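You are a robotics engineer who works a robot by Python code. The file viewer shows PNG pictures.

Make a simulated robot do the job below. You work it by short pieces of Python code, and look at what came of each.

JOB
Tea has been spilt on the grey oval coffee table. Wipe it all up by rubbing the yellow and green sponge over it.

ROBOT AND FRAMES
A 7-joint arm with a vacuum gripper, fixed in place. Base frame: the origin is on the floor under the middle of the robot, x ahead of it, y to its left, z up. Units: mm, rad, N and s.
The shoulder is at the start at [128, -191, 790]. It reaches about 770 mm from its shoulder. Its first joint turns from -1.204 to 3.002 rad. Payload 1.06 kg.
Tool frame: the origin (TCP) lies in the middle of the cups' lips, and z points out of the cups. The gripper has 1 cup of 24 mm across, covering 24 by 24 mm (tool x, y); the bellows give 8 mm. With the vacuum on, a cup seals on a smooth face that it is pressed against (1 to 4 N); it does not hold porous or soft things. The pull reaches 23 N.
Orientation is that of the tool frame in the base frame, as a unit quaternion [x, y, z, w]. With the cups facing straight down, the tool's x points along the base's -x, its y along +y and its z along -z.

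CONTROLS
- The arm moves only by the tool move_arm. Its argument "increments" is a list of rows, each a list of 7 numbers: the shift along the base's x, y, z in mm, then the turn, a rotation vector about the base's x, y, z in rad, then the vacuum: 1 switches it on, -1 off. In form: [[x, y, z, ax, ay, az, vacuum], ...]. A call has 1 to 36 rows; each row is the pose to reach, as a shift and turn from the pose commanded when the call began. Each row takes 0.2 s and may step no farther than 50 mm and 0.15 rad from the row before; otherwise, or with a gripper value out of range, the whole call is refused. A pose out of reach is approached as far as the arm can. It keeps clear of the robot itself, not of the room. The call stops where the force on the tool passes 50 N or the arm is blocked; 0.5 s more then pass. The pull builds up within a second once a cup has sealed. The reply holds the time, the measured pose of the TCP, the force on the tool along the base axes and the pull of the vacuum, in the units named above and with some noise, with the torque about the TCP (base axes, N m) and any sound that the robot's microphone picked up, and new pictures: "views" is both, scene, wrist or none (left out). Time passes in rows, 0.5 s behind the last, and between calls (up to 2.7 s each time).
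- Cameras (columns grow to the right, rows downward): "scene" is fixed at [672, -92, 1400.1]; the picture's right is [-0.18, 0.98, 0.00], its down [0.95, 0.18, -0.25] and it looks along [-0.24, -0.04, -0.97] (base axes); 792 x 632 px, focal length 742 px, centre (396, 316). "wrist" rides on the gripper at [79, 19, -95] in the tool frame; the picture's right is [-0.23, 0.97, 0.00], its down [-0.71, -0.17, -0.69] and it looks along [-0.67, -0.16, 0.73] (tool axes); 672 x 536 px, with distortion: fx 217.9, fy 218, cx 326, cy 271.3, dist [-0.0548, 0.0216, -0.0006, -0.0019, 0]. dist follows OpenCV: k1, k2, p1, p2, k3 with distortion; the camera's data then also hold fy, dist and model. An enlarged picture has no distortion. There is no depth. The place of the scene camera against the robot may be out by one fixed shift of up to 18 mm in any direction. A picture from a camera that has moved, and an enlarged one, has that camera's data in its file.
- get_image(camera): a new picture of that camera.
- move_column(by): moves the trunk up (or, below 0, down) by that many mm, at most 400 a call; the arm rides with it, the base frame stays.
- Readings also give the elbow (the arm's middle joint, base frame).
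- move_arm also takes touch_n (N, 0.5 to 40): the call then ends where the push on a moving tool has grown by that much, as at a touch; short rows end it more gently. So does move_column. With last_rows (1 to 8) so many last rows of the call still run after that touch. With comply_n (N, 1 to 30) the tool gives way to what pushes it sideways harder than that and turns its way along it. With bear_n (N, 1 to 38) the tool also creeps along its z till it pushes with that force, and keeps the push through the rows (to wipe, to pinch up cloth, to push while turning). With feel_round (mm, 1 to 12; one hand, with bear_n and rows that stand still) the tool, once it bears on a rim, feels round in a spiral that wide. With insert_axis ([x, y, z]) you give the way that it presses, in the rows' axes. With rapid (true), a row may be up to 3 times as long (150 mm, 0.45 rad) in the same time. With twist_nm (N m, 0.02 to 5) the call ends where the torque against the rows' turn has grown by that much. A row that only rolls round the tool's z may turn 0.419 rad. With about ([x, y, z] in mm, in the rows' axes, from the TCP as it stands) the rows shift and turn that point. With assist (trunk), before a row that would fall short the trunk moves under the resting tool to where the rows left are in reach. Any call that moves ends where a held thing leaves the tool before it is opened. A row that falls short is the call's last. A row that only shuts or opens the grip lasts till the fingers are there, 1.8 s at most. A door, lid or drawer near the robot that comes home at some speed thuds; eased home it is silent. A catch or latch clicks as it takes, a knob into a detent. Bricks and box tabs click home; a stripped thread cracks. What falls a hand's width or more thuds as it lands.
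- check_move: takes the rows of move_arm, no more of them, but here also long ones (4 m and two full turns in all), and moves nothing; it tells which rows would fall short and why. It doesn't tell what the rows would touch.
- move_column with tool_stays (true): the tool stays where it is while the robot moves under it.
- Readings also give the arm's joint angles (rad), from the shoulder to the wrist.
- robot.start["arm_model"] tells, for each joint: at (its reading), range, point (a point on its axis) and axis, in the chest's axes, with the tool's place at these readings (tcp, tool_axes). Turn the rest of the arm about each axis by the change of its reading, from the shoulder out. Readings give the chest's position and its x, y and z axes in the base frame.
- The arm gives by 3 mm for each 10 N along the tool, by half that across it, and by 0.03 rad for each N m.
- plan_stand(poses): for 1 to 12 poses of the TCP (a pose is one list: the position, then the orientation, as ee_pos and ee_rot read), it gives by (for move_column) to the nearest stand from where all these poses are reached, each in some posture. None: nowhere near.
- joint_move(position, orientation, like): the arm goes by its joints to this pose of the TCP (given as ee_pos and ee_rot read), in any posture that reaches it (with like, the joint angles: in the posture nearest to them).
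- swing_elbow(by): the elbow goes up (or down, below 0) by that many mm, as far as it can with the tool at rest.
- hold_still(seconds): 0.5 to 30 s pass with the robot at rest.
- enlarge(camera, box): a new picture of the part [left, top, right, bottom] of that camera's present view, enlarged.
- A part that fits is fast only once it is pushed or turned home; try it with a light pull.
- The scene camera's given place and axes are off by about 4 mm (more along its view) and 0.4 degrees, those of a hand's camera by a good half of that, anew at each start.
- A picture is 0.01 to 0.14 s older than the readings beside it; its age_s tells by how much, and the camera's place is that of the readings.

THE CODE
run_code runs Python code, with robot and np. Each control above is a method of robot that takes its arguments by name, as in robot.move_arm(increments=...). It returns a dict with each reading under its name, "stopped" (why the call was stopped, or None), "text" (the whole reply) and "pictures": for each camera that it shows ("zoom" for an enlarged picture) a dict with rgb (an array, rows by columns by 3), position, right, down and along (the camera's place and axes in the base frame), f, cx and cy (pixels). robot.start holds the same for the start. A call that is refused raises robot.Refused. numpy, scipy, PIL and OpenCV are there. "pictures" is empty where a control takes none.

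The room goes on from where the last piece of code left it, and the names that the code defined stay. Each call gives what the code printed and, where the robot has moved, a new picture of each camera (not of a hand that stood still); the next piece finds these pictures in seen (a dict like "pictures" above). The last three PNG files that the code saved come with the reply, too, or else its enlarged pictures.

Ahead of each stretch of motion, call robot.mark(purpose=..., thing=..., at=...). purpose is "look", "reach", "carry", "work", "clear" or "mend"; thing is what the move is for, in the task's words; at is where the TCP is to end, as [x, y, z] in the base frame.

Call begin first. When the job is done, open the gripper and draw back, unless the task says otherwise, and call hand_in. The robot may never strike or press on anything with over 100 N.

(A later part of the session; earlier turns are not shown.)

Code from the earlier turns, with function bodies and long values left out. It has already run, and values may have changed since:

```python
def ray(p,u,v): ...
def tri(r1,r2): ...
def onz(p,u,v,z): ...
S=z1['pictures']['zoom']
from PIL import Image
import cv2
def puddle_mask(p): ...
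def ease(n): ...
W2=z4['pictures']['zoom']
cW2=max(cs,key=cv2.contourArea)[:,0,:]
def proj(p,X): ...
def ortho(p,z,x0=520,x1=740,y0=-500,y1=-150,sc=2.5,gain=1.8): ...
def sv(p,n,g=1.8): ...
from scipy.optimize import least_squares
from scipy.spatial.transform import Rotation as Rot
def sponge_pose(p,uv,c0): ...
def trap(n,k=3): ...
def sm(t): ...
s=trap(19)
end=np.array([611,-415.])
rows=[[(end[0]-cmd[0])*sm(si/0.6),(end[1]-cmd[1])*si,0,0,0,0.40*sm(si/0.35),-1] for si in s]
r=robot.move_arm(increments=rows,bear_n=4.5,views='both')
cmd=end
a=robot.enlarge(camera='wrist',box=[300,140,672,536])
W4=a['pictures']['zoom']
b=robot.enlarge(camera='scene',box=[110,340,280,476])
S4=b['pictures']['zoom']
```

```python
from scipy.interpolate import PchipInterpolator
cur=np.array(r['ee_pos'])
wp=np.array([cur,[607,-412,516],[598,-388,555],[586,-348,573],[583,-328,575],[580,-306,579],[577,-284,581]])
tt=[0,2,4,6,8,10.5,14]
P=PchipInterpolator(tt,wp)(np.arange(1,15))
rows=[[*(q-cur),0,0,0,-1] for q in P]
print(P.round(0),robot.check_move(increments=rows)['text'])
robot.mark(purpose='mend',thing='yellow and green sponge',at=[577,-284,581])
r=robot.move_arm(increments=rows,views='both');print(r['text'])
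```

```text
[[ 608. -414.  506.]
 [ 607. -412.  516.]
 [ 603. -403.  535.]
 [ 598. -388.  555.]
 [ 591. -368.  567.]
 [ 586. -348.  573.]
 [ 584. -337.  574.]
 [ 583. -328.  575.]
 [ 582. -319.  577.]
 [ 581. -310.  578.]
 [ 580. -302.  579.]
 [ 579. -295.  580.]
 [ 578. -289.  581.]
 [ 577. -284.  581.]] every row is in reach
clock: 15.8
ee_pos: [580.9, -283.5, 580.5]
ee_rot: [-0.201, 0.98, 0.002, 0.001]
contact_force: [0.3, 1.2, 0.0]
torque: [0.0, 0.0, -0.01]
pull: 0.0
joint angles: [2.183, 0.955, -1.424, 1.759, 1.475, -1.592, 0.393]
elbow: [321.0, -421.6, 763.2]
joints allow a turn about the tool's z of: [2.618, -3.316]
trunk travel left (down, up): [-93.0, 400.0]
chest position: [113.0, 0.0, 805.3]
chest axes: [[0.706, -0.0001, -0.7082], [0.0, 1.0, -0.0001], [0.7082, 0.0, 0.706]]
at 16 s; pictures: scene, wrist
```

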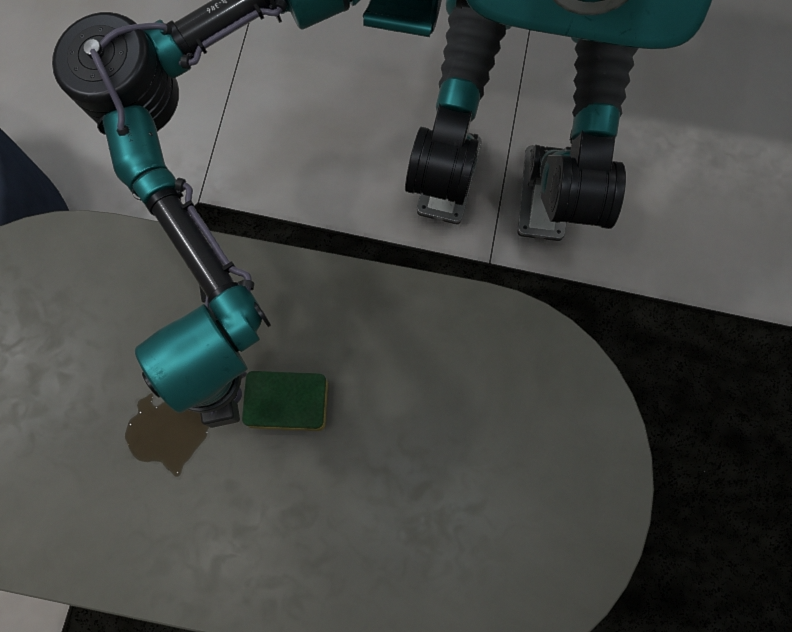

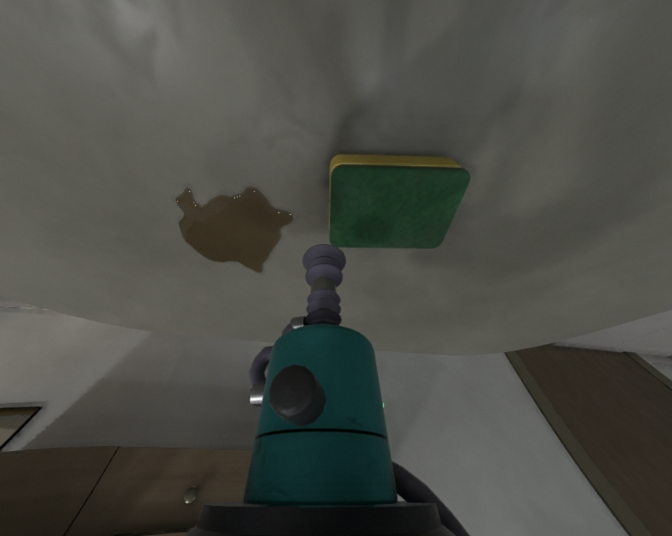

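```python
a=robot.enlarge(camera='wrist',box=[160,90,490,353]);W5=a['pictures']['zoom']
b=robot.enlarge(camera='scene',box=[80,310,360,534]);S5=b['pictures']['zoom']
OFF=np.array([-4.,8.,0])
def fixS(p):
    q=dict(p);q['position']=p['position']+OFF;return q
sv(W5,'w.png')
Image.fromarray(np.vstack([ortho(fixS(S5),497),ortho(W5,497)])).save('o.png')
def green_rect(p,z=529):
    im=cv2.GaussianBlur(p['rgb'].astype(np.float32),(0,0),1.0)
    m=((im[...,1]>im[...,0]*1.25+2)&(im[...,1]>im[...,2]*1.2)).astype(np.uint8)
    cs,_=cv2.findContours(m,cv2.RETR_EXTERNAL,cv2.CHAIN_APPROX_NONE)
    c=max(cs,key=cv2.contourArea)[:,0,:]
    P=np.array([onz(p,u,v,z)[:2] for u,v in c]).astype(np.float32)
    return cv2.minAreaRect(P)
for z in (526,529): print(green_rect(W5,z),green_rect(fixS(S5),z),green_rect(W2,z),green_rect(fixS(S),z),sep='\n')
```

```text
((570.5463256835938, -232.1439208984375), (66.87761688232422, 97.22372436523438), 8.65560531616211)
((571.0194091796875, -236.52098083496094), (64.9741439819336, 95.28224182128906), 8.090167999267578)
((596.4507446289062, -220.56686401367188), (97.26052856445312, 67.09387969970703), 68.77406311035156)
((597.1646118164062, -220.71035766601562), (95.35173034667969, 65.15238189697266), 68.2379379272461)
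((569.1378784179688, -233.43130493164062), (65.5479965209961, 95.29084014892578), 8.655611038208008)
((571.3522338867188, -235.99752807617188), (64.7511215209961, 94.95524597167969), 8.090167045593262)
((594.7821655273438, -220.31817626953125), (95.07492065429688, 65.58614349365234), 68.77406311035156)
((597.4077758789062, -220.24114990234375), (95.02449035644531, 64.92876434326172), 68.2379379272461)
at 16 s; pictures: w.png, o.png
```

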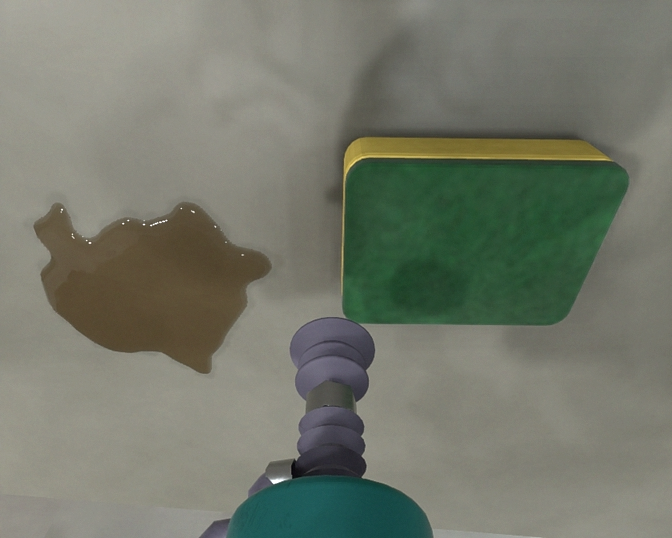

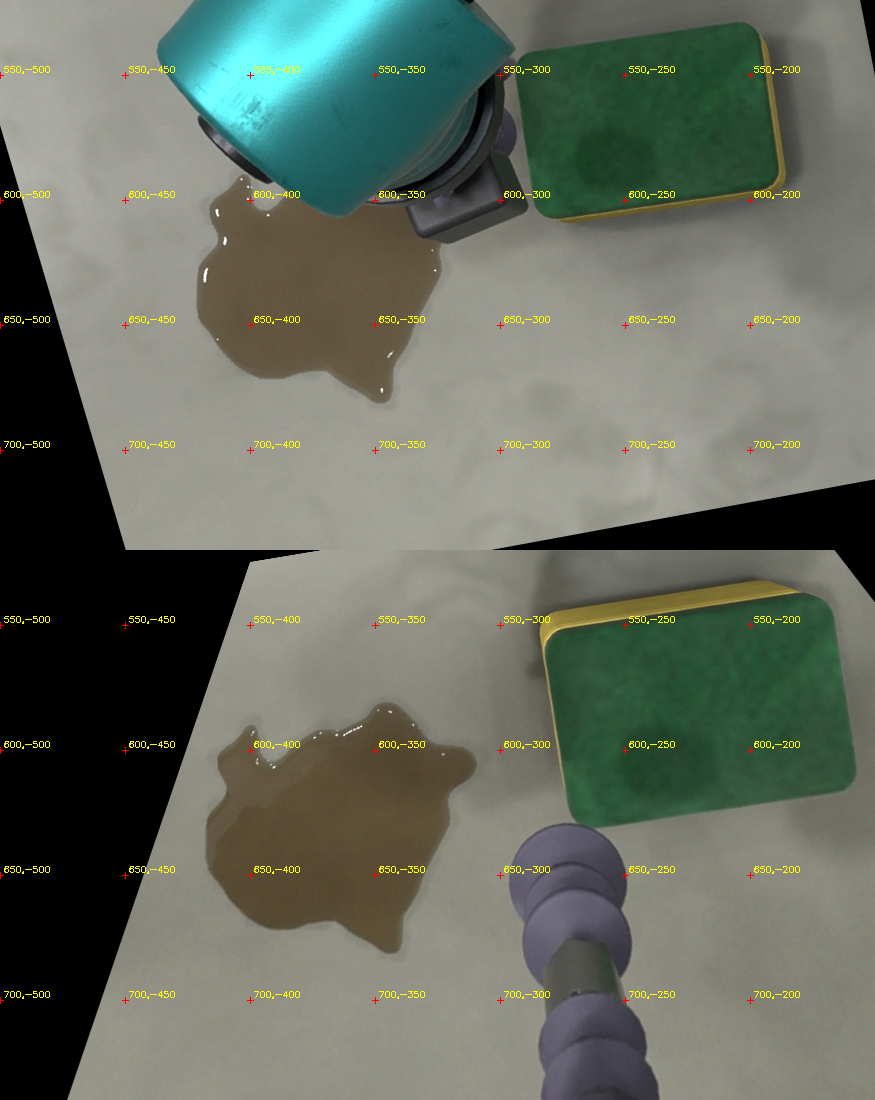

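```python
cur=np.array(r['ee_pos']);cur[0]-=1.0
wp=np.array([cur,[576,-262,574],[569,-226,553],[566.7,-212,536],[566.5,-211,528],[566.5,-211,524.5]])
tt=[0,2,4,6,7.5,9]
P=PchipInterpolator(tt,wp)(np.arange(1,10))
rows=[[*(q-cur),0,0,0,-1] for q in P]
robot.mark(purpose='reach',thing='yellow and green sponge',at=[566.5,-211,524.5])
r=robot.move_arm(increments=rows,views='both');print(r['text'])
```

```text
clock: 17.9
ee_pos: [567.3, -212.0, 527.0]
ee_rot: [-0.199, 0.98, 0.001, 0.001]
contact_force: [-0.3, -0.4, 1.7]
torque: [0.01, -0.01, -0.01]
pull: 0.2
joint angles: [2.093, 0.84, -1.492, 1.836, 1.37, -1.499, 0.595]
elbow: [345.5, -395.2, 734.9]
joints allow a turn about the tool's z of: [2.443, -3.491]
trunk travel left (down, up): [-93.0, 400.0]
chest position: [112.8, -0.1, 805.5]
chest axes: [[0.7062, 0.0, -0.708], [0.0, 1.0, 0.0], [0.708, 0.0, 0.7062]]
at 18 s; pictures: scene, wrist
```

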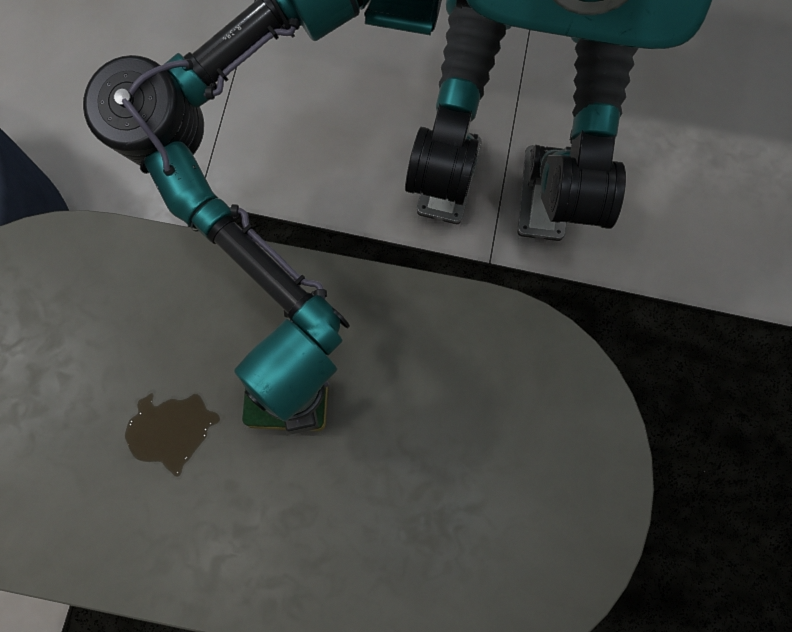

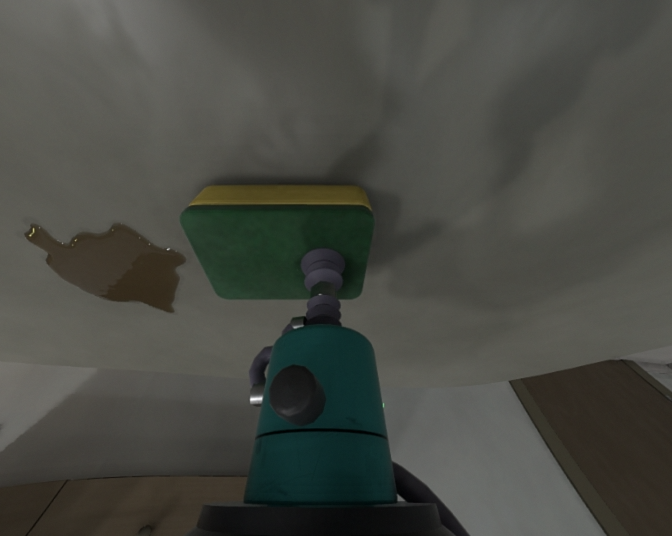

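```python
ref2=seen['wrist']
robot.mark(purpose='work',thing='yellow and green sponge',at=[578,-257,524])
dist=[0,2,7,15,25,36,46]
h=np.radians(13)
rows=[[d*np.sin(h),-d*np.cos(h),-2.5 if d==0 else -3.5,0,0,0.08*d/46,-1] for d in dist]
r=robot.move_arm(increments=rows,views='both');print(r['text'])
def zoomw(n='w.png'):
    a=robot.enlarge(camera='wrist',box=[150,120,500,400]);p=a['pictures']['zoom'];sv(p,n);return p
W6=zoomw()
```

```text
clock: 19.8
ee_pos: [574.7, -255.2, 523.4]
ee_rot: [-0.235, 0.972, 0.002, 0.004]
contact_force: [-0.2, 2.8, 3.7]
torque: [-0.02, -0.01, 0.01]
pull: 0.1
joint angles: [2.079, 0.904, -1.477, 1.77, 1.377, -1.475, 0.391]
elbow: [332.6, -409.3, 736.2]
joints allow a turn about the tool's z of: [2.618, -3.316]
trunk travel left (down, up): [-93.0, 400.0]
chest position: [112.6, 0.1, 805.5]
chest axes: [[0.7063, -0.0001, -0.7079], [0.0, 1.0, -0.0002], [0.7079, 0.0002, 0.7063]]
at 20 s; pictures: scene, wrist, w.png
```

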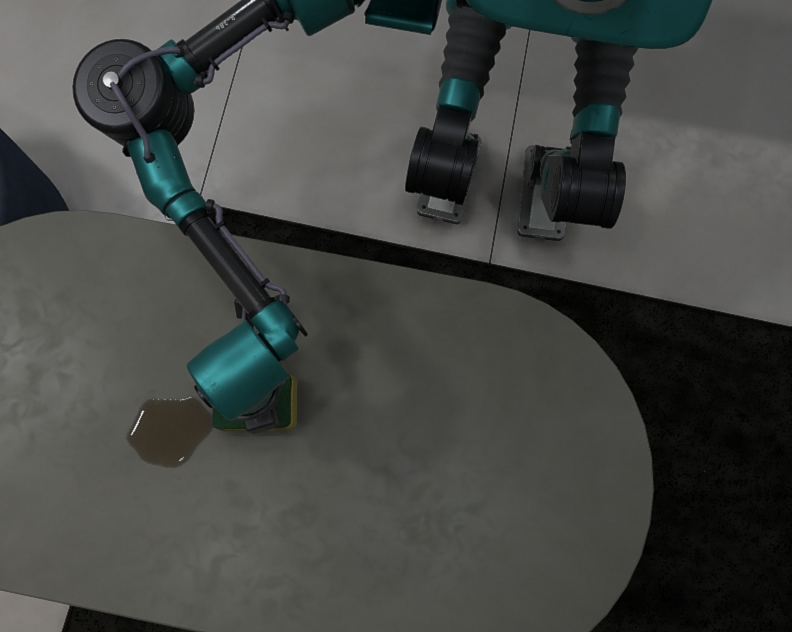

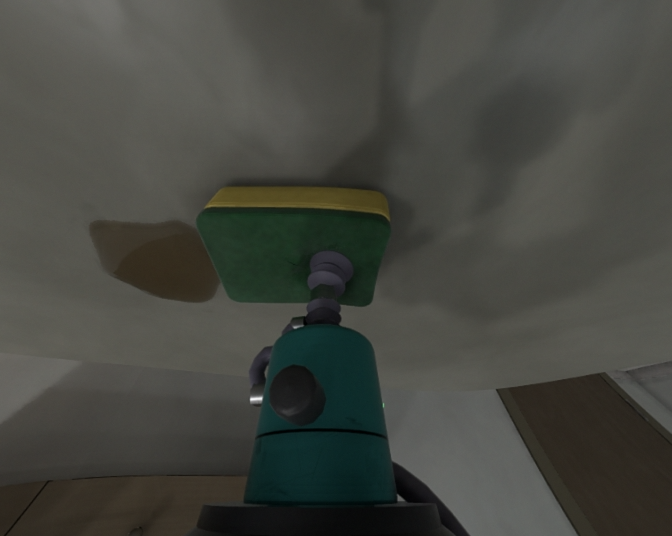

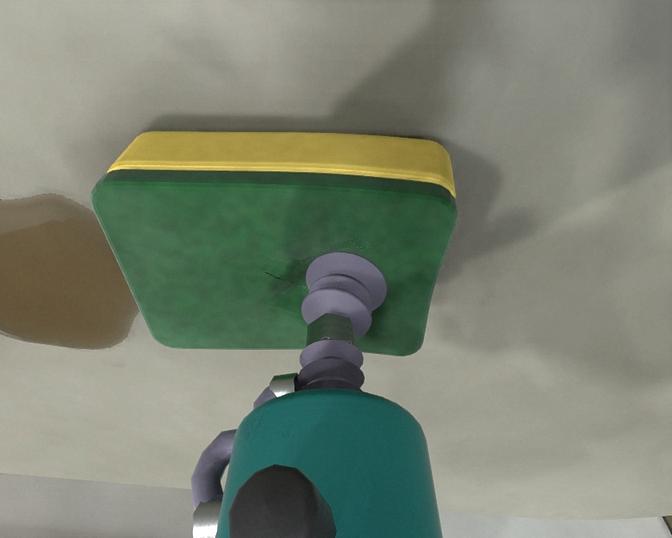

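```python
def sponge_pose(p,uv,c0,pr=True):
    L,Wd=95/2,65/2
    obj=np.array([[-Wd,-L,0],[-Wd,L,0],[Wd,L,0],[Wd,-L,0]])
    def f(x):
        return (proj(p,Rot.from_euler('ZYX',x[3:]).apply(obj)+x[:3])-np.array(uv)).ravel()
    s=least_squares(f,[*c0,0.1,0,0])
    R=Rot.from_euler('ZYX',s.x[3:])
    print('centre',s.x[:3].round(1),'yaw,roll(y),pitch(x) deg',np.degrees(s.x[3:]).round(1),'res',np.abs(s.fun).max().round(1))
    return s.x
# automatic: fit rounded rectangle outline to green contour
def auto_pose(p,tcp,yaw0=0.2):
    im=cv2.GaussianBlur(p['rgb'].astype(np.float32),(0,0),1.0)
    m=((im[...,1]>im[...,0]*1.25+1)&(im[...,1]>im[...,2]*1.18)).astype(np.uint8)
    m=cv2.morphologyEx(m,cv2.MORPH_OPEN,np.ones((5,5),np.uint8))
    cs,_=cv2.findContours(m,cv2.RETR_EXTERNAL,cv2.CHAIN_APPROX_NONE)
    c=max(cs,key=cv2.contourArea);hull=cv2.convexHull(c)
    c=np.array([q for q in c[::4,0,:] if cv2.pointPolygonTest(hull,(float(q[0]),float(q[1])),True)<3])
    D=np.array([ray(p,u,v)[1] for u,v in c]);o=p['position']
    def f(x):
        R=Rot.from_euler('ZYX',x[3:]).inv()
        oo=R.apply(o-x[:3]);dd=R.apply(D)
        P=oo+dd*(-oo[2]/dd[:,2:3])
        q=np.abs(P[:,:2])-np.array([32.5-7,47.5-7])
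        return np.linalg.norm(np.maximum(q,0),axis=1)+np.minimum(q.max(1),0)-7
    s=least_squares(f,[tcp[0],tcp[1],528,yaw0,0,0],loss='soft_l1')
    x=s.x
    rel=Rot.from_euler('z',-x[3]).apply(np.array(tcp)-x[:3])
    print('centre',x[:3].round(1),'yaw,roll,pitch',np.degrees(x[3:]).round(1),'tcp in sponge',rel.round(1),'rms',np.sqrt((s.fun**2).mean()).round(2))
    return x
sponge_pose(ref2,[(177,207),(376,206),(361,299),(219,299)],[570,-234,529])
sponge_pose(W6,[(86,180),(461,192),(421,357),(157,348)],[580,-275,529])
x=auto_pose(W6,r['ee_pos'])
b=robot.enlarge(camera='scene',box=[180,340,330,460]);sv(b['pictures']['zoom'],'s.png')
```

```text
centre [ 569.  -234.7  529.1] yaw,roll(y),pitch(x) deg [ 9.2 -2.7 -0.4] res 0.2
centre [ 581.6 -270.9  527.1] yaw,roll(y),pitch(x) deg [12.7 -2.1  2. ] res 0.3
centre [ 579.4 -271.9  526.7] yaw,roll,pitch [12.8 -3.4  2.2] tcp in sponge [-0.9 17.4 -3.3] rms 0.64
at 20 s; pictures: s.png
```

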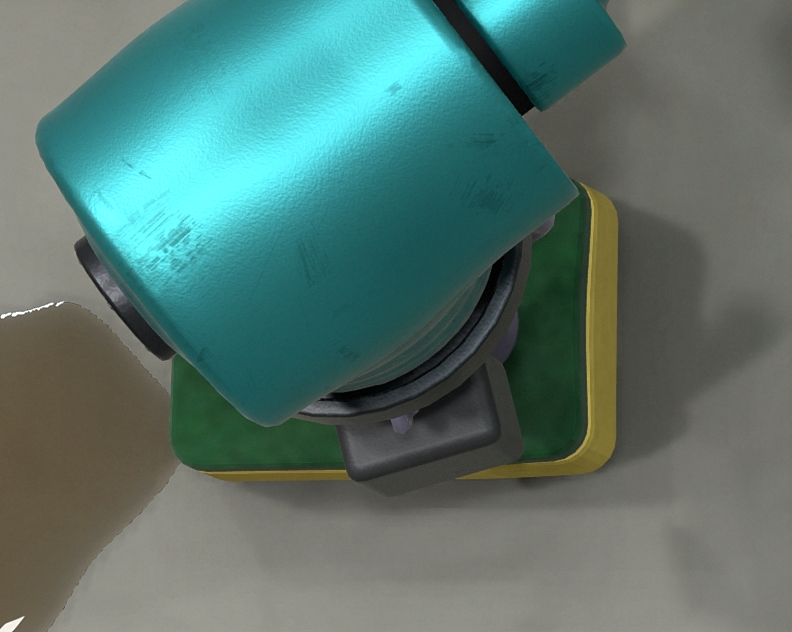

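```python
robot.mark(purpose='work',thing='spilt tea',at=[593,-323,523])
h=np.radians(15)
dist=70*trap(9,1)
rows=[[d*np.sin(h),-d*np.cos(h),0,0,0,0.03*d/70,-1] for d in dist]
r=robot.move_arm(increments=rows,views='both');print(r['text'])
W7=zoomw();x=auto_pose(W7,r['ee_pos'])
```

```text
clock: 22.0
ee_pos: [594.8, -322.9, 523.1]
ee_rot: [-0.254, 0.967, -0.002, -0.001]
contact_force: [-1.1, 2.5, 4.2]
torque: [-0.01, -0.01, -0.03]
pull: 0.0
joint angles: [2.094, 0.941, -1.478, 1.585, 1.412, -1.454, 0.133]
elbow: [324.2, -415.7, 744.2]
joints allow a turn about the tool's z of: [2.793, -3.142]
trunk travel left (down, up): [-93.0, 400.0]
chest position: [113.1, 1.2, 806.0]
chest axes: [[0.707, -0.0002, -0.7072], [0.0, 1.0, -0.0002], [0.7072, 0.0002, 0.707]]
centre [ 598.7 -339.6  527.4] yaw,roll,pitch [15.1 -3.2  2.3] tcp in sponge [ 0.6 17.1 -4.3] rms 0.64
at 22 s; pictures: scene, wrist, w.png
```

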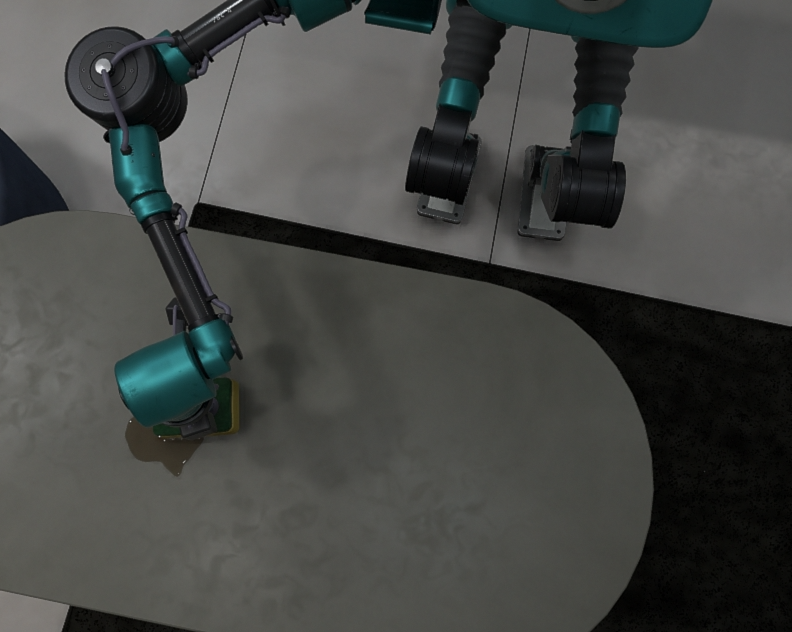

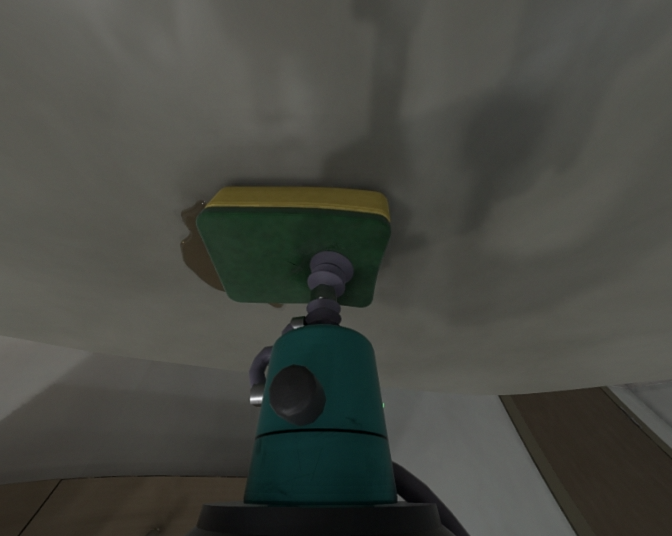

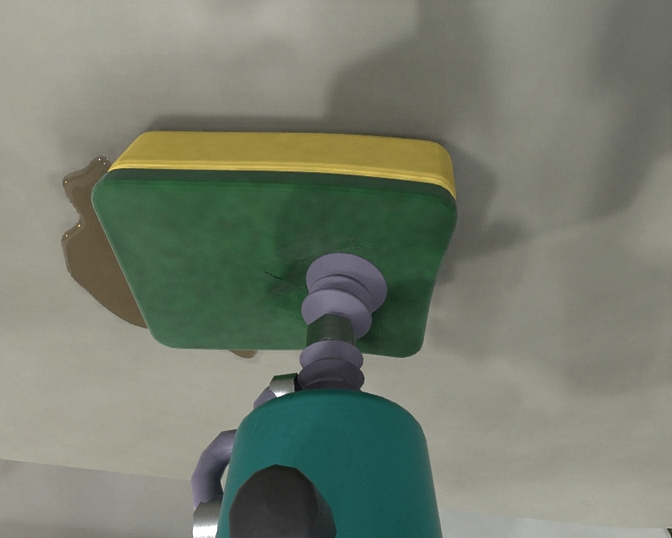

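```python
robot.mark(purpose='work',thing='spilt tea',at=[618,-410,523])
dist=90*trap(11,1)
rows=[[d*np.sin(h),-d*np.cos(h),0,0,0,0,-1] for d in dist]
r=robot.move_arm(increments=rows,views='both');print(r['text'])
W8=zoomw();x=auto_pose(W8,r['ee_pos'])
b=robot.enlarge(camera='scene',box=[60,330,280,506]);S8=b['pictures']['zoom'];sv(S8,'s.png')
Image.fromarray(np.vstack([ortho(fixS(S8),497),ortho(W8,497)])).save('o.png')
```

```text
clock: 24.6
ee_pos: [617.2, -409.3, 523.5]
ee_rot: [-0.254, 0.967, -0.001, -0.001]
contact_force: [-1.2, 2.0, 4.0]
torque: [-0.01, 0.0, 0.01]
pull: 0.0
joint angles: [2.096, 0.915, -1.435, 1.234, 1.442, -1.452, -0.197]
elbow: [332.6, -414.2, 743.0]
joints allow a turn about the tool's z of: [3.142, -2.793]
trunk travel left (down, up): [-93.0, 400.0]
chest position: [113.1, 1.2, 806.0]
chest axes: [[0.7071, -0.0002, -0.7071], [0.0, 1.0, -0.0003], [0.7071, 0.0002, 0.7071]]
centre [ 621.3 -427.   526.8] yaw,roll,pitch [15.4 -3.3  2.5] tcp in sponge [ 0.8 18.1 -3.3] rms 0.66
at 25 s; pictures: scene, wrist, w.png, s.png, o.png
```

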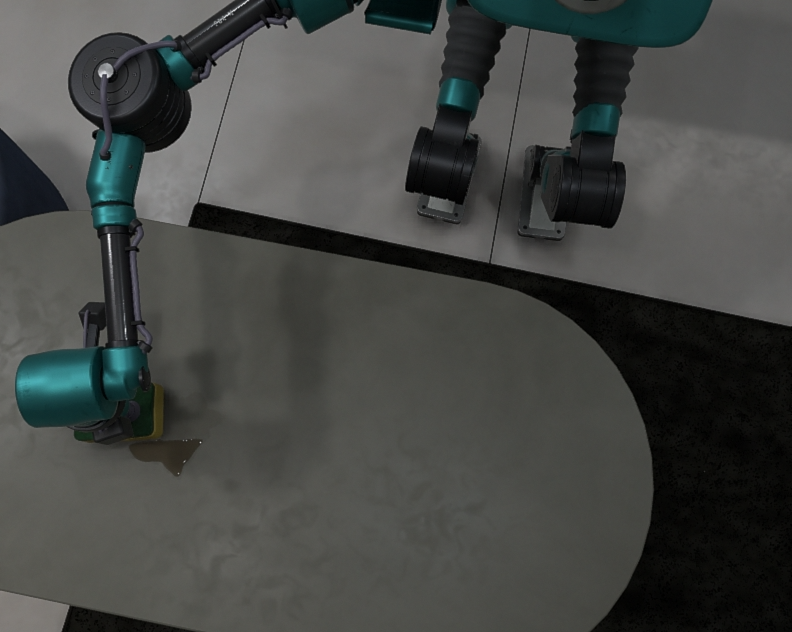

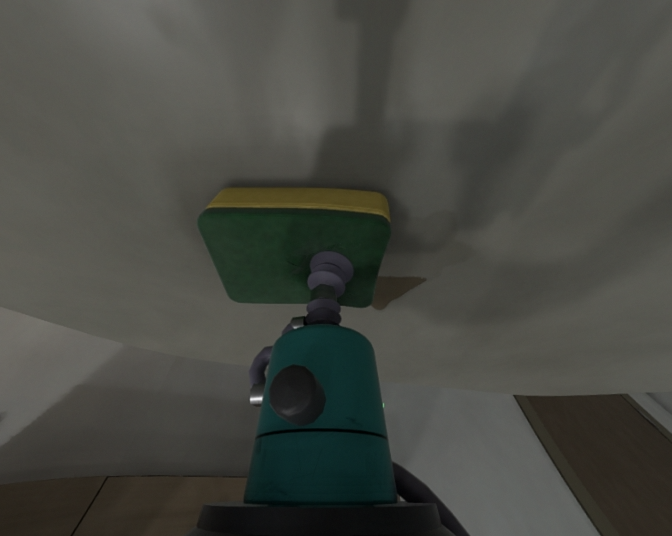

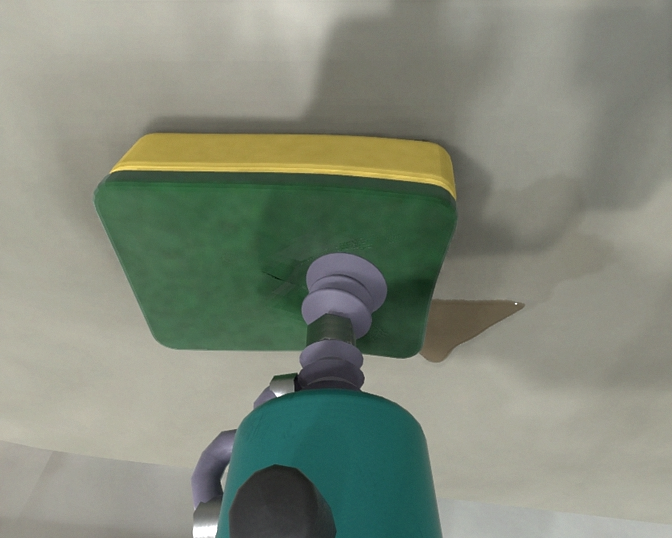

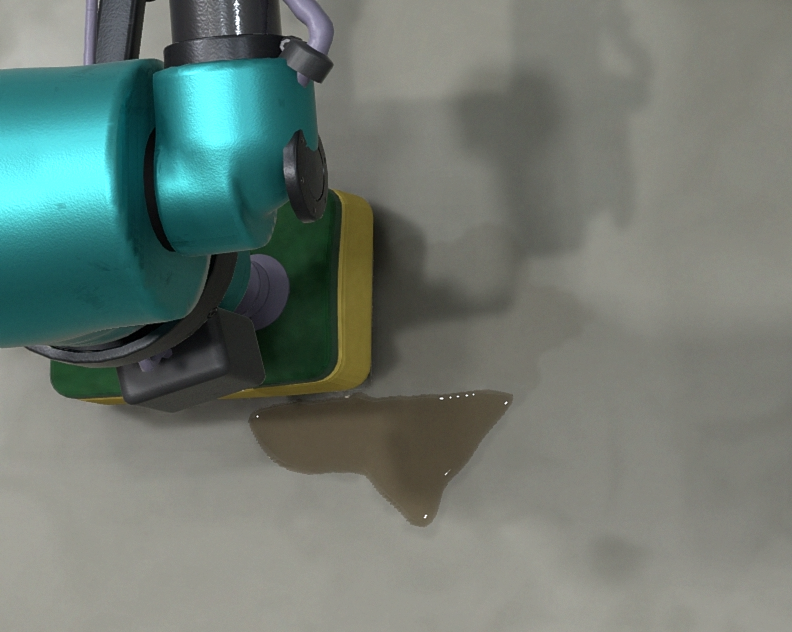

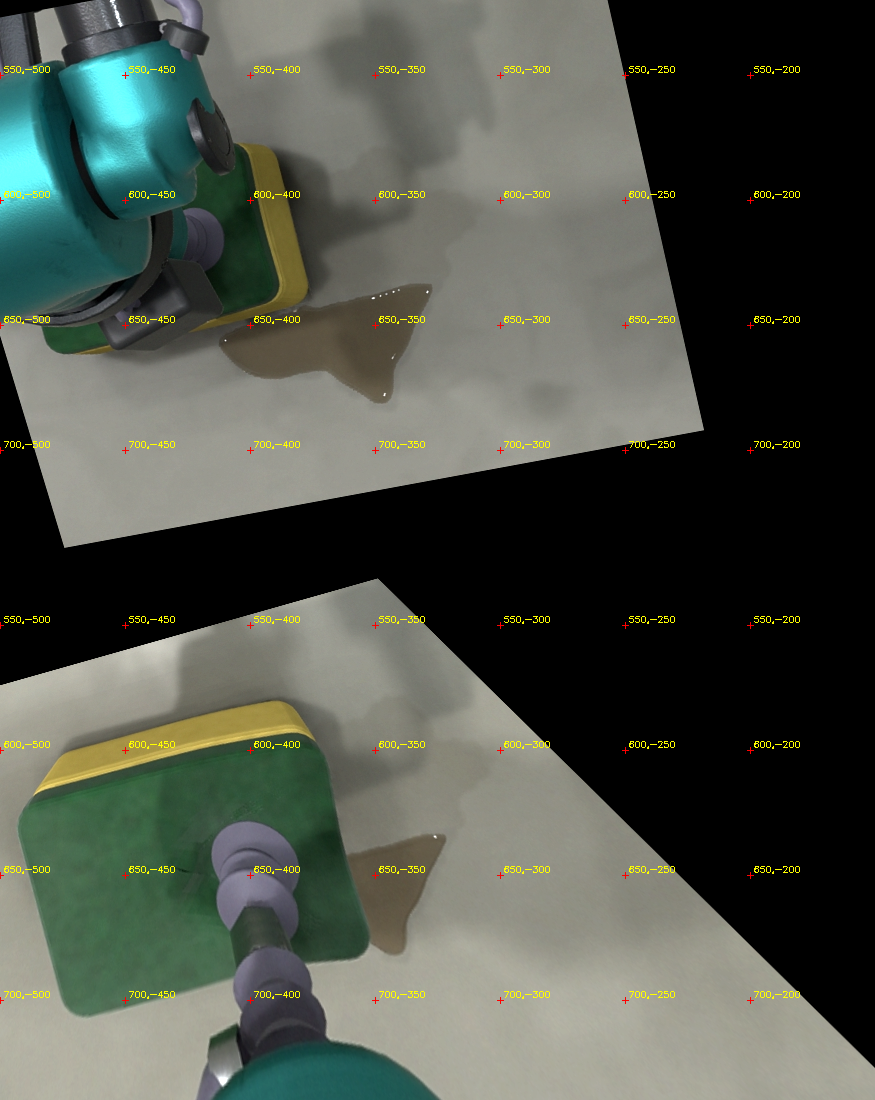

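```python
robot.mark(purpose='work',thing='spilt tea',at=[626,-416,523])
rows=[[-0.5,2,5],[-1,0,12],[-3.5,-14,15],[-6,-29,14],[-6.5,-35,9],[-6.5,-35.5,4],[-6.5,-35.5,1]]
h=np.radians(25)
for d in (2.5,8,16,25,33):
    rows.append([-6.5+d*np.sin(h),-35.5+d*np.cos(h),0])
rows=[q+[0,0,0,-1] for q in rows]
print(robot.check_move(increments=rows)['text'])
r=robot.move_arm(increments=rows,views='both');print(r['text'])
def zoomw(n='w.png'):
    a=robot.enlarge(camera='wrist',box=[150,120,530,424]);p=a['pictures']['zoom'];sv(p,n);return p
W9=zoomw();x=auto_pose(W9,r['ee_pos'])
```

```text
every row is in reach
clock: 27.4
ee_pos: [623.5, -417.2, 523.4]
ee_rot: [-0.253, 0.967, -0.002, -0.001]
contact_force: [-1.2, -1.7, 4.0]
torque: [0.03, 0.0, 0.04]
pull: 0.1
joint angles: [2.112, 0.881, -1.447, 1.159, 1.45, -1.45, -0.237]
elbow: [334.6, -406.9, 744.1]
joints allow a turn about the tool's z of: [3.142, -2.618]
trunk travel left (down, up): [-93.0, 400.0]
chest position: [113.1, -0.3, 807.1]
chest axes: [[0.7067, -0.0001, -0.7075], [0.0, 1.0, -0.0001], [0.7075, 0.0, 0.7067]]
centre [ 633.  -409.3  526.9] yaw,roll,pitch [  16.1 -180.8  181.1] tcp in sponge [-11.3  -5.   -3.5] rms 0.82
at 27 s; pictures: scene, wrist, w.png
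```

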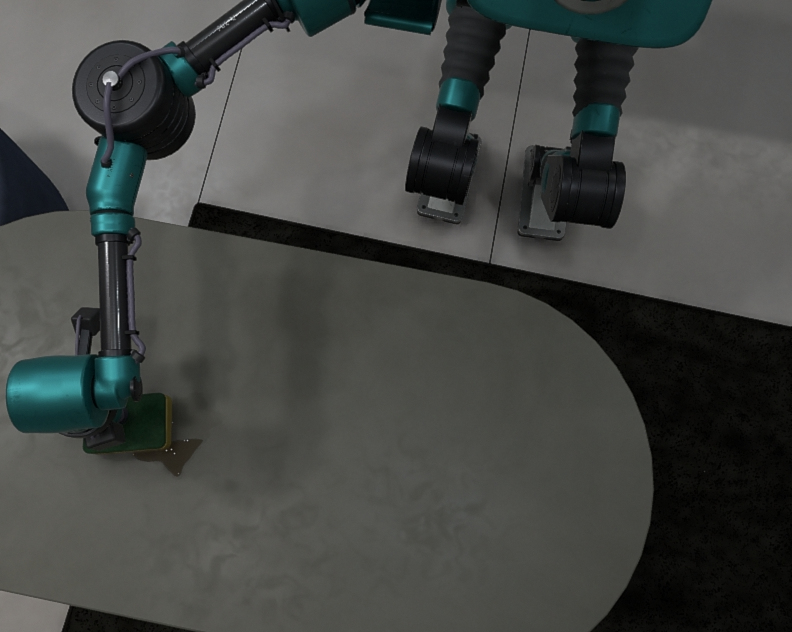

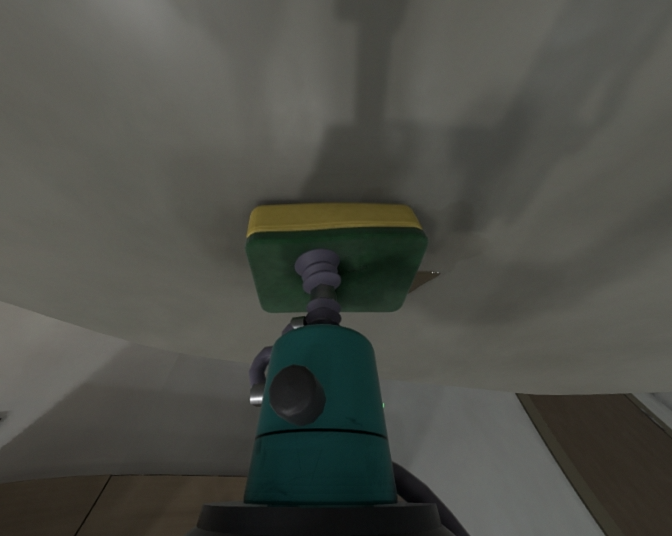

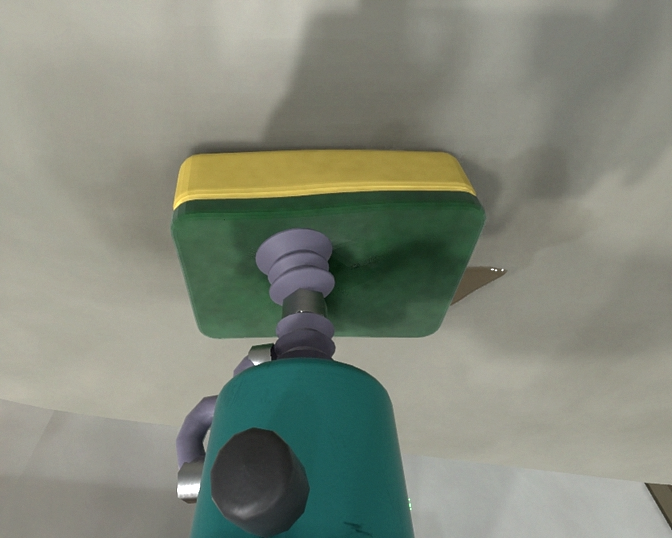

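```python
x=sponge_pose(W9,[(169,210),(491,202),(436,337),(198,338)],[633,-409,528])
print(Rot.from_euler('z',-x[3]).apply(np.array(r['ee_pos'])-x[:3]))
b=robot.enlarge(camera='scene',box=[60,350,240,494]);S9=b['pictures']['zoom'];sv(S9,'s.png')
Image.fromarray(np.vstack([ortho(fixS(S8),527),ortho(fixS(S9),527)])).save('o.png')
```

```text
centre [ 635.  -407.8  527.4] yaw,roll(y),pitch(x) deg [13.8  0.2 -3.6] res 5.5
[-13.44338183  -6.42291995  -4.01541944]
at 27 s; pictures: s.png, o.png
```

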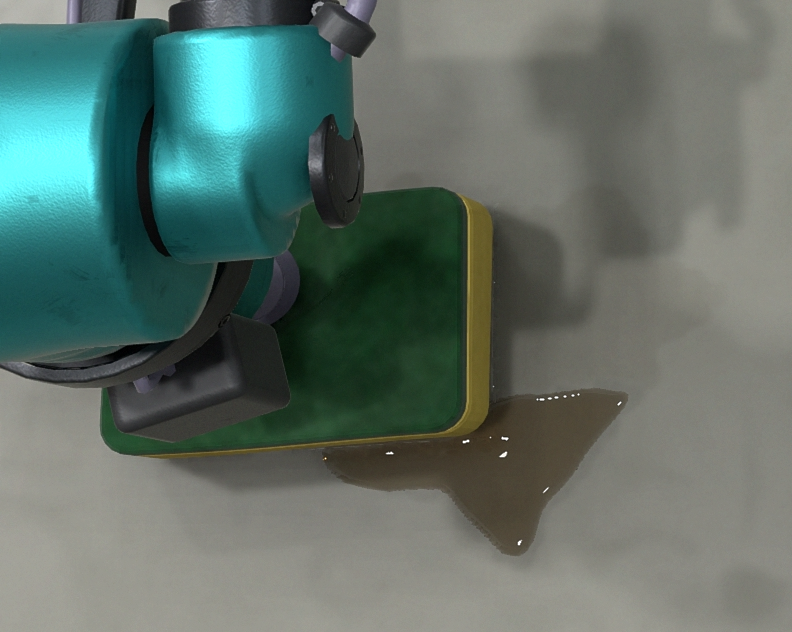

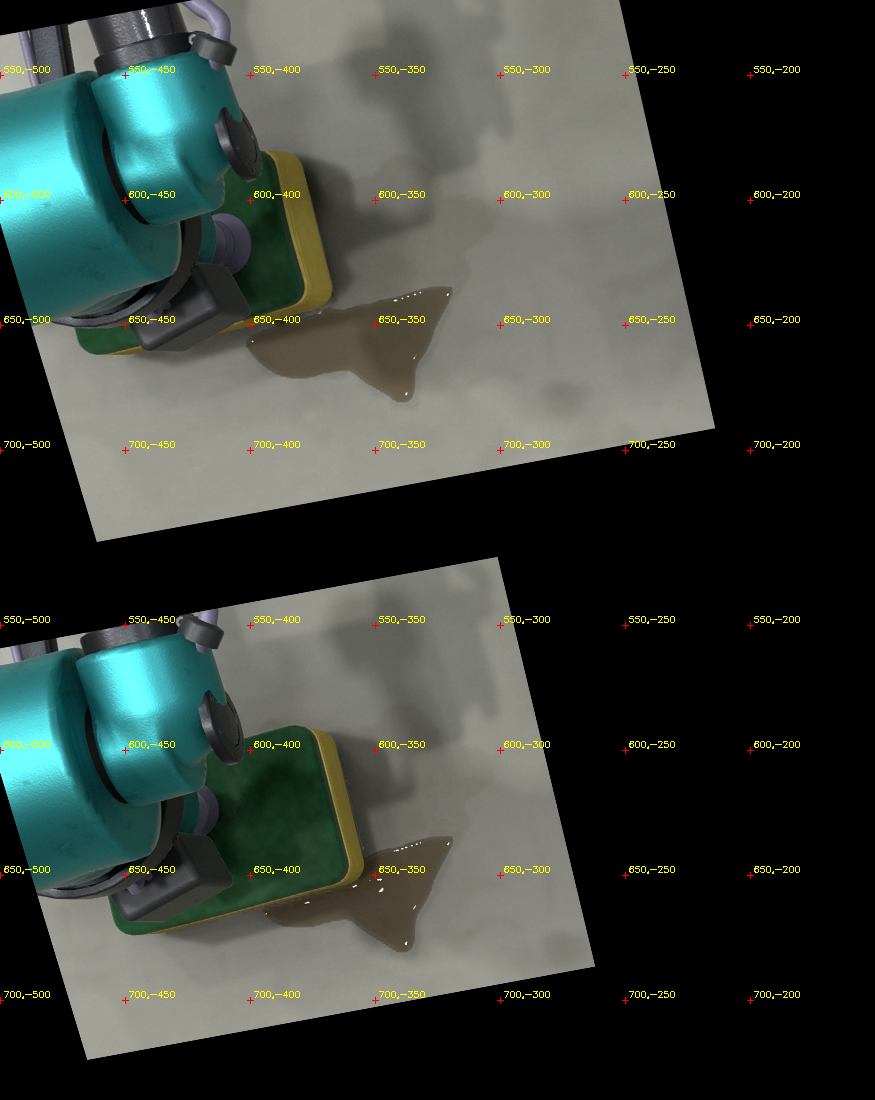

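```python
robot.mark(purpose='work',thing='spilt tea',at=[647,-373,523])
h=np.radians(27)
dist=50*trap(7,1)
rows=[[d*np.sin(h),d*np.cos(h),0,0,0,0,-1] for d in dist]
r=robot.move_arm(increments=rows,views='both');print(r['text'])
W10=zoomw();x=auto_pose(W10,r['ee_pos'])
b=robot.enlarge(camera='scene',box=[60,350,260,510]);S10=b['pictures']['zoom'];sv(S10,'s.png')
```

```text
clock: 29.3
ee_pos: [647.9, -373.5, 523.4]
ee_rot: [-0.254, 0.967, -0.002, -0.001]
contact_force: [-0.8, -1.9, 2.8]
torque: [-0.01, 0.01, 0.02]
pull: 0.0
joint angles: [2.138, 0.775, -1.475, 1.115, 1.452, -1.452, -0.173]
elbow: [354.5, -381.2, 743.1]
joints allow a turn about the tool's z of: [3.142, -2.793]
trunk travel left (down, up): [-93.0, 400.0]
chest position: [113.0, -0.3, 807.2]
chest axes: [[0.7068, 0.0, -0.7075], [0.0, 1.0, 0.0], [0.7075, 0.0, 0.7068]]
centre [ 655.  -368.3  526.9] yaw,roll,pitch [16.1 -0.9 -1.6] tcp in sponge [-8.3 -3.  -3.5] rms 0.78
at 29 s; pictures: scene, wrist, w.png, s.png
```

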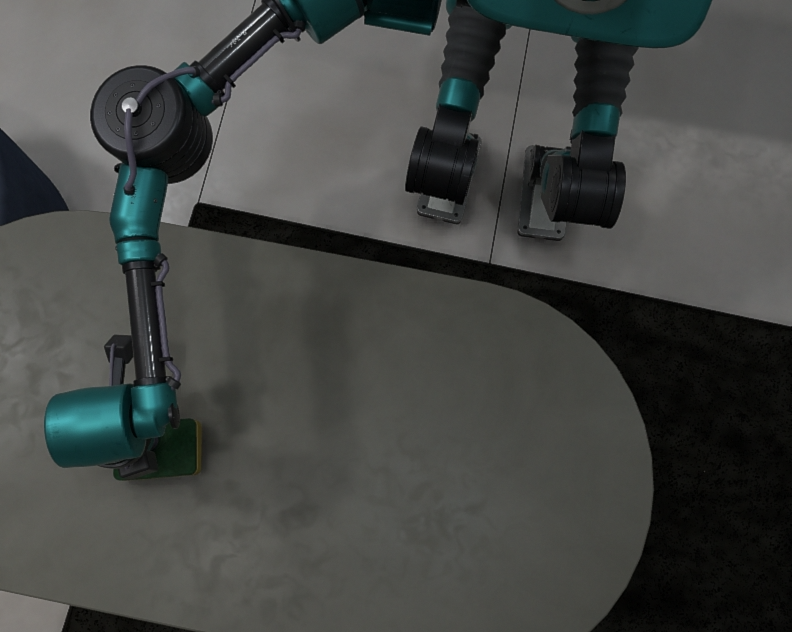

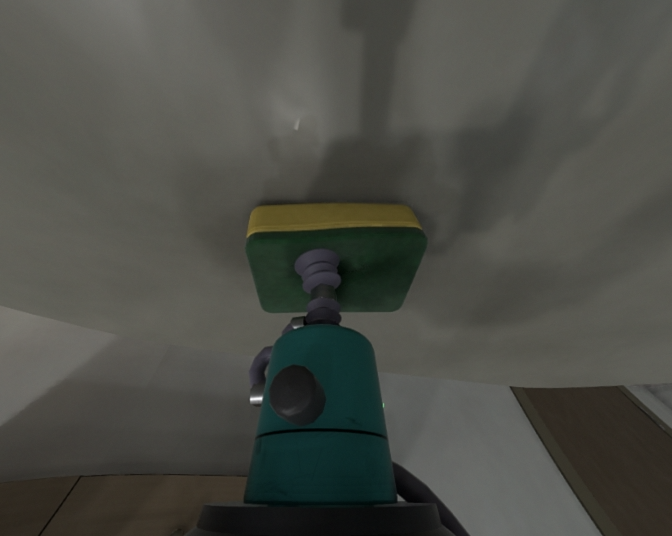

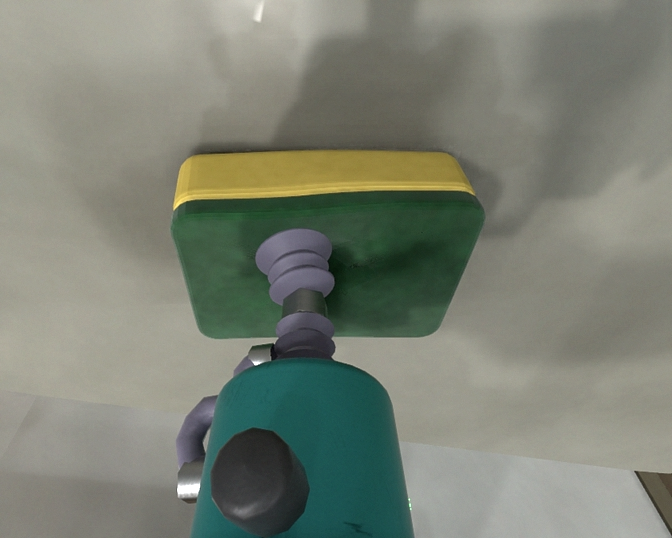

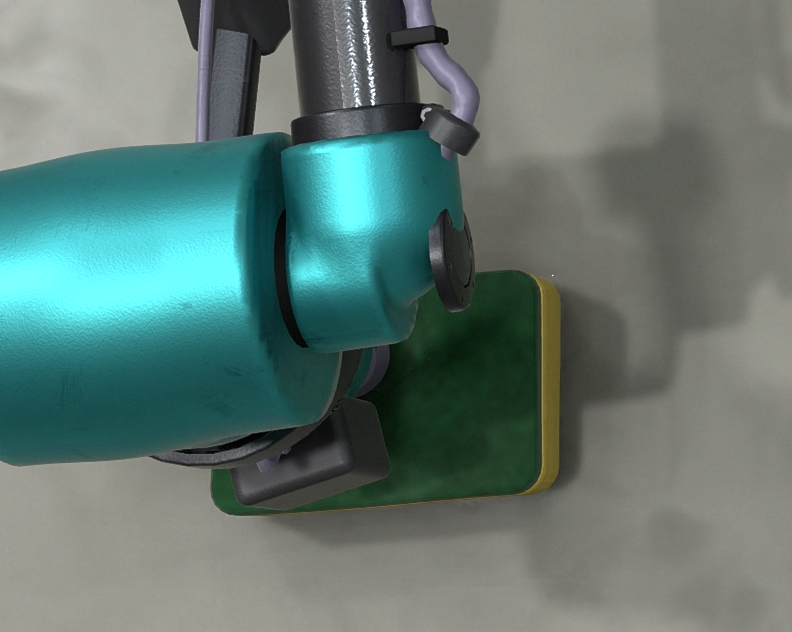

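```python
a=robot.enlarge(camera='wrist',box=[190,50,450,258]);G=a['pictures']['zoom']
def stretch(rgb,n,lo=2,hi=99.5):
    im=cv2.GaussianBlur(rgb.astype(np.float32),(0,0),1.0)
    l,h_=np.percentile(im,[lo,hi]);Image.fromarray(np.clip((im-l)/(h_-l)*255,0,255).astype(np.uint8)).save(n)
stretch(G['rgb'],'g.png',20)
robot.mark(purpose='work',thing='spilt tea',at=[663,-320,523])
h=np.radians(16)
dist=55*trap(7,1)
rows=[[d*np.sin(h),d*np.cos(h),0,0,0,0,-1] for d in dist]
r=robot.move_arm(increments=rows,views='both');print(r['text'])
a=robot.enlarge(camera='wrist',box=[150,120,530,424]);W11=a['pictures']['zoom'];x=auto_pose(W11,r['ee_pos'])
a=robot.enlarge(camera='wrist',box=[60,50,400,322]);G2=a['pictures']['zoom'];stretch(G2['rgb'],'g2.png',15)
b=robot.enlarge(camera='scene',box=[80,350,280,510]);S11=b['pictures']['zoom'];sv(S11,'s.png')
```

```text
clock: 30.9
ee_pos: [662.3, -321.3, 523.0]
ee_rot: [-0.254, 0.967, -0.002, -0.001]
contact_force: [-0.3, -2.2, 4.1]
torque: [-0.01, -0.02, -0.02]
pull: 0.1
joint angles: [2.135, 0.677, -1.463, 1.115, 1.426, -1.468, -0.075]
elbow: [373.9, -359.6, 739.4]
joints allow a turn about the tool's z of: [3.142, -2.793]
trunk travel left (down, up): [-93.0, 400.0]
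chest position: [113.0, -0.3, 807.2]
chest axes: [[0.7067, -0.0001, -0.7075], [0.0, 1.0, -0.0001], [0.7075, 0.0, 0.7067]]
centre [ 671.4 -314.5  527.2] yaw,roll,pitch [15.8 -1.9 -2.3] tcp in sponge [-10.6  -4.   -4.2] rms 0.84
at 31 s; pictures: scene, wrist, g.png, g2.png, s.png
```

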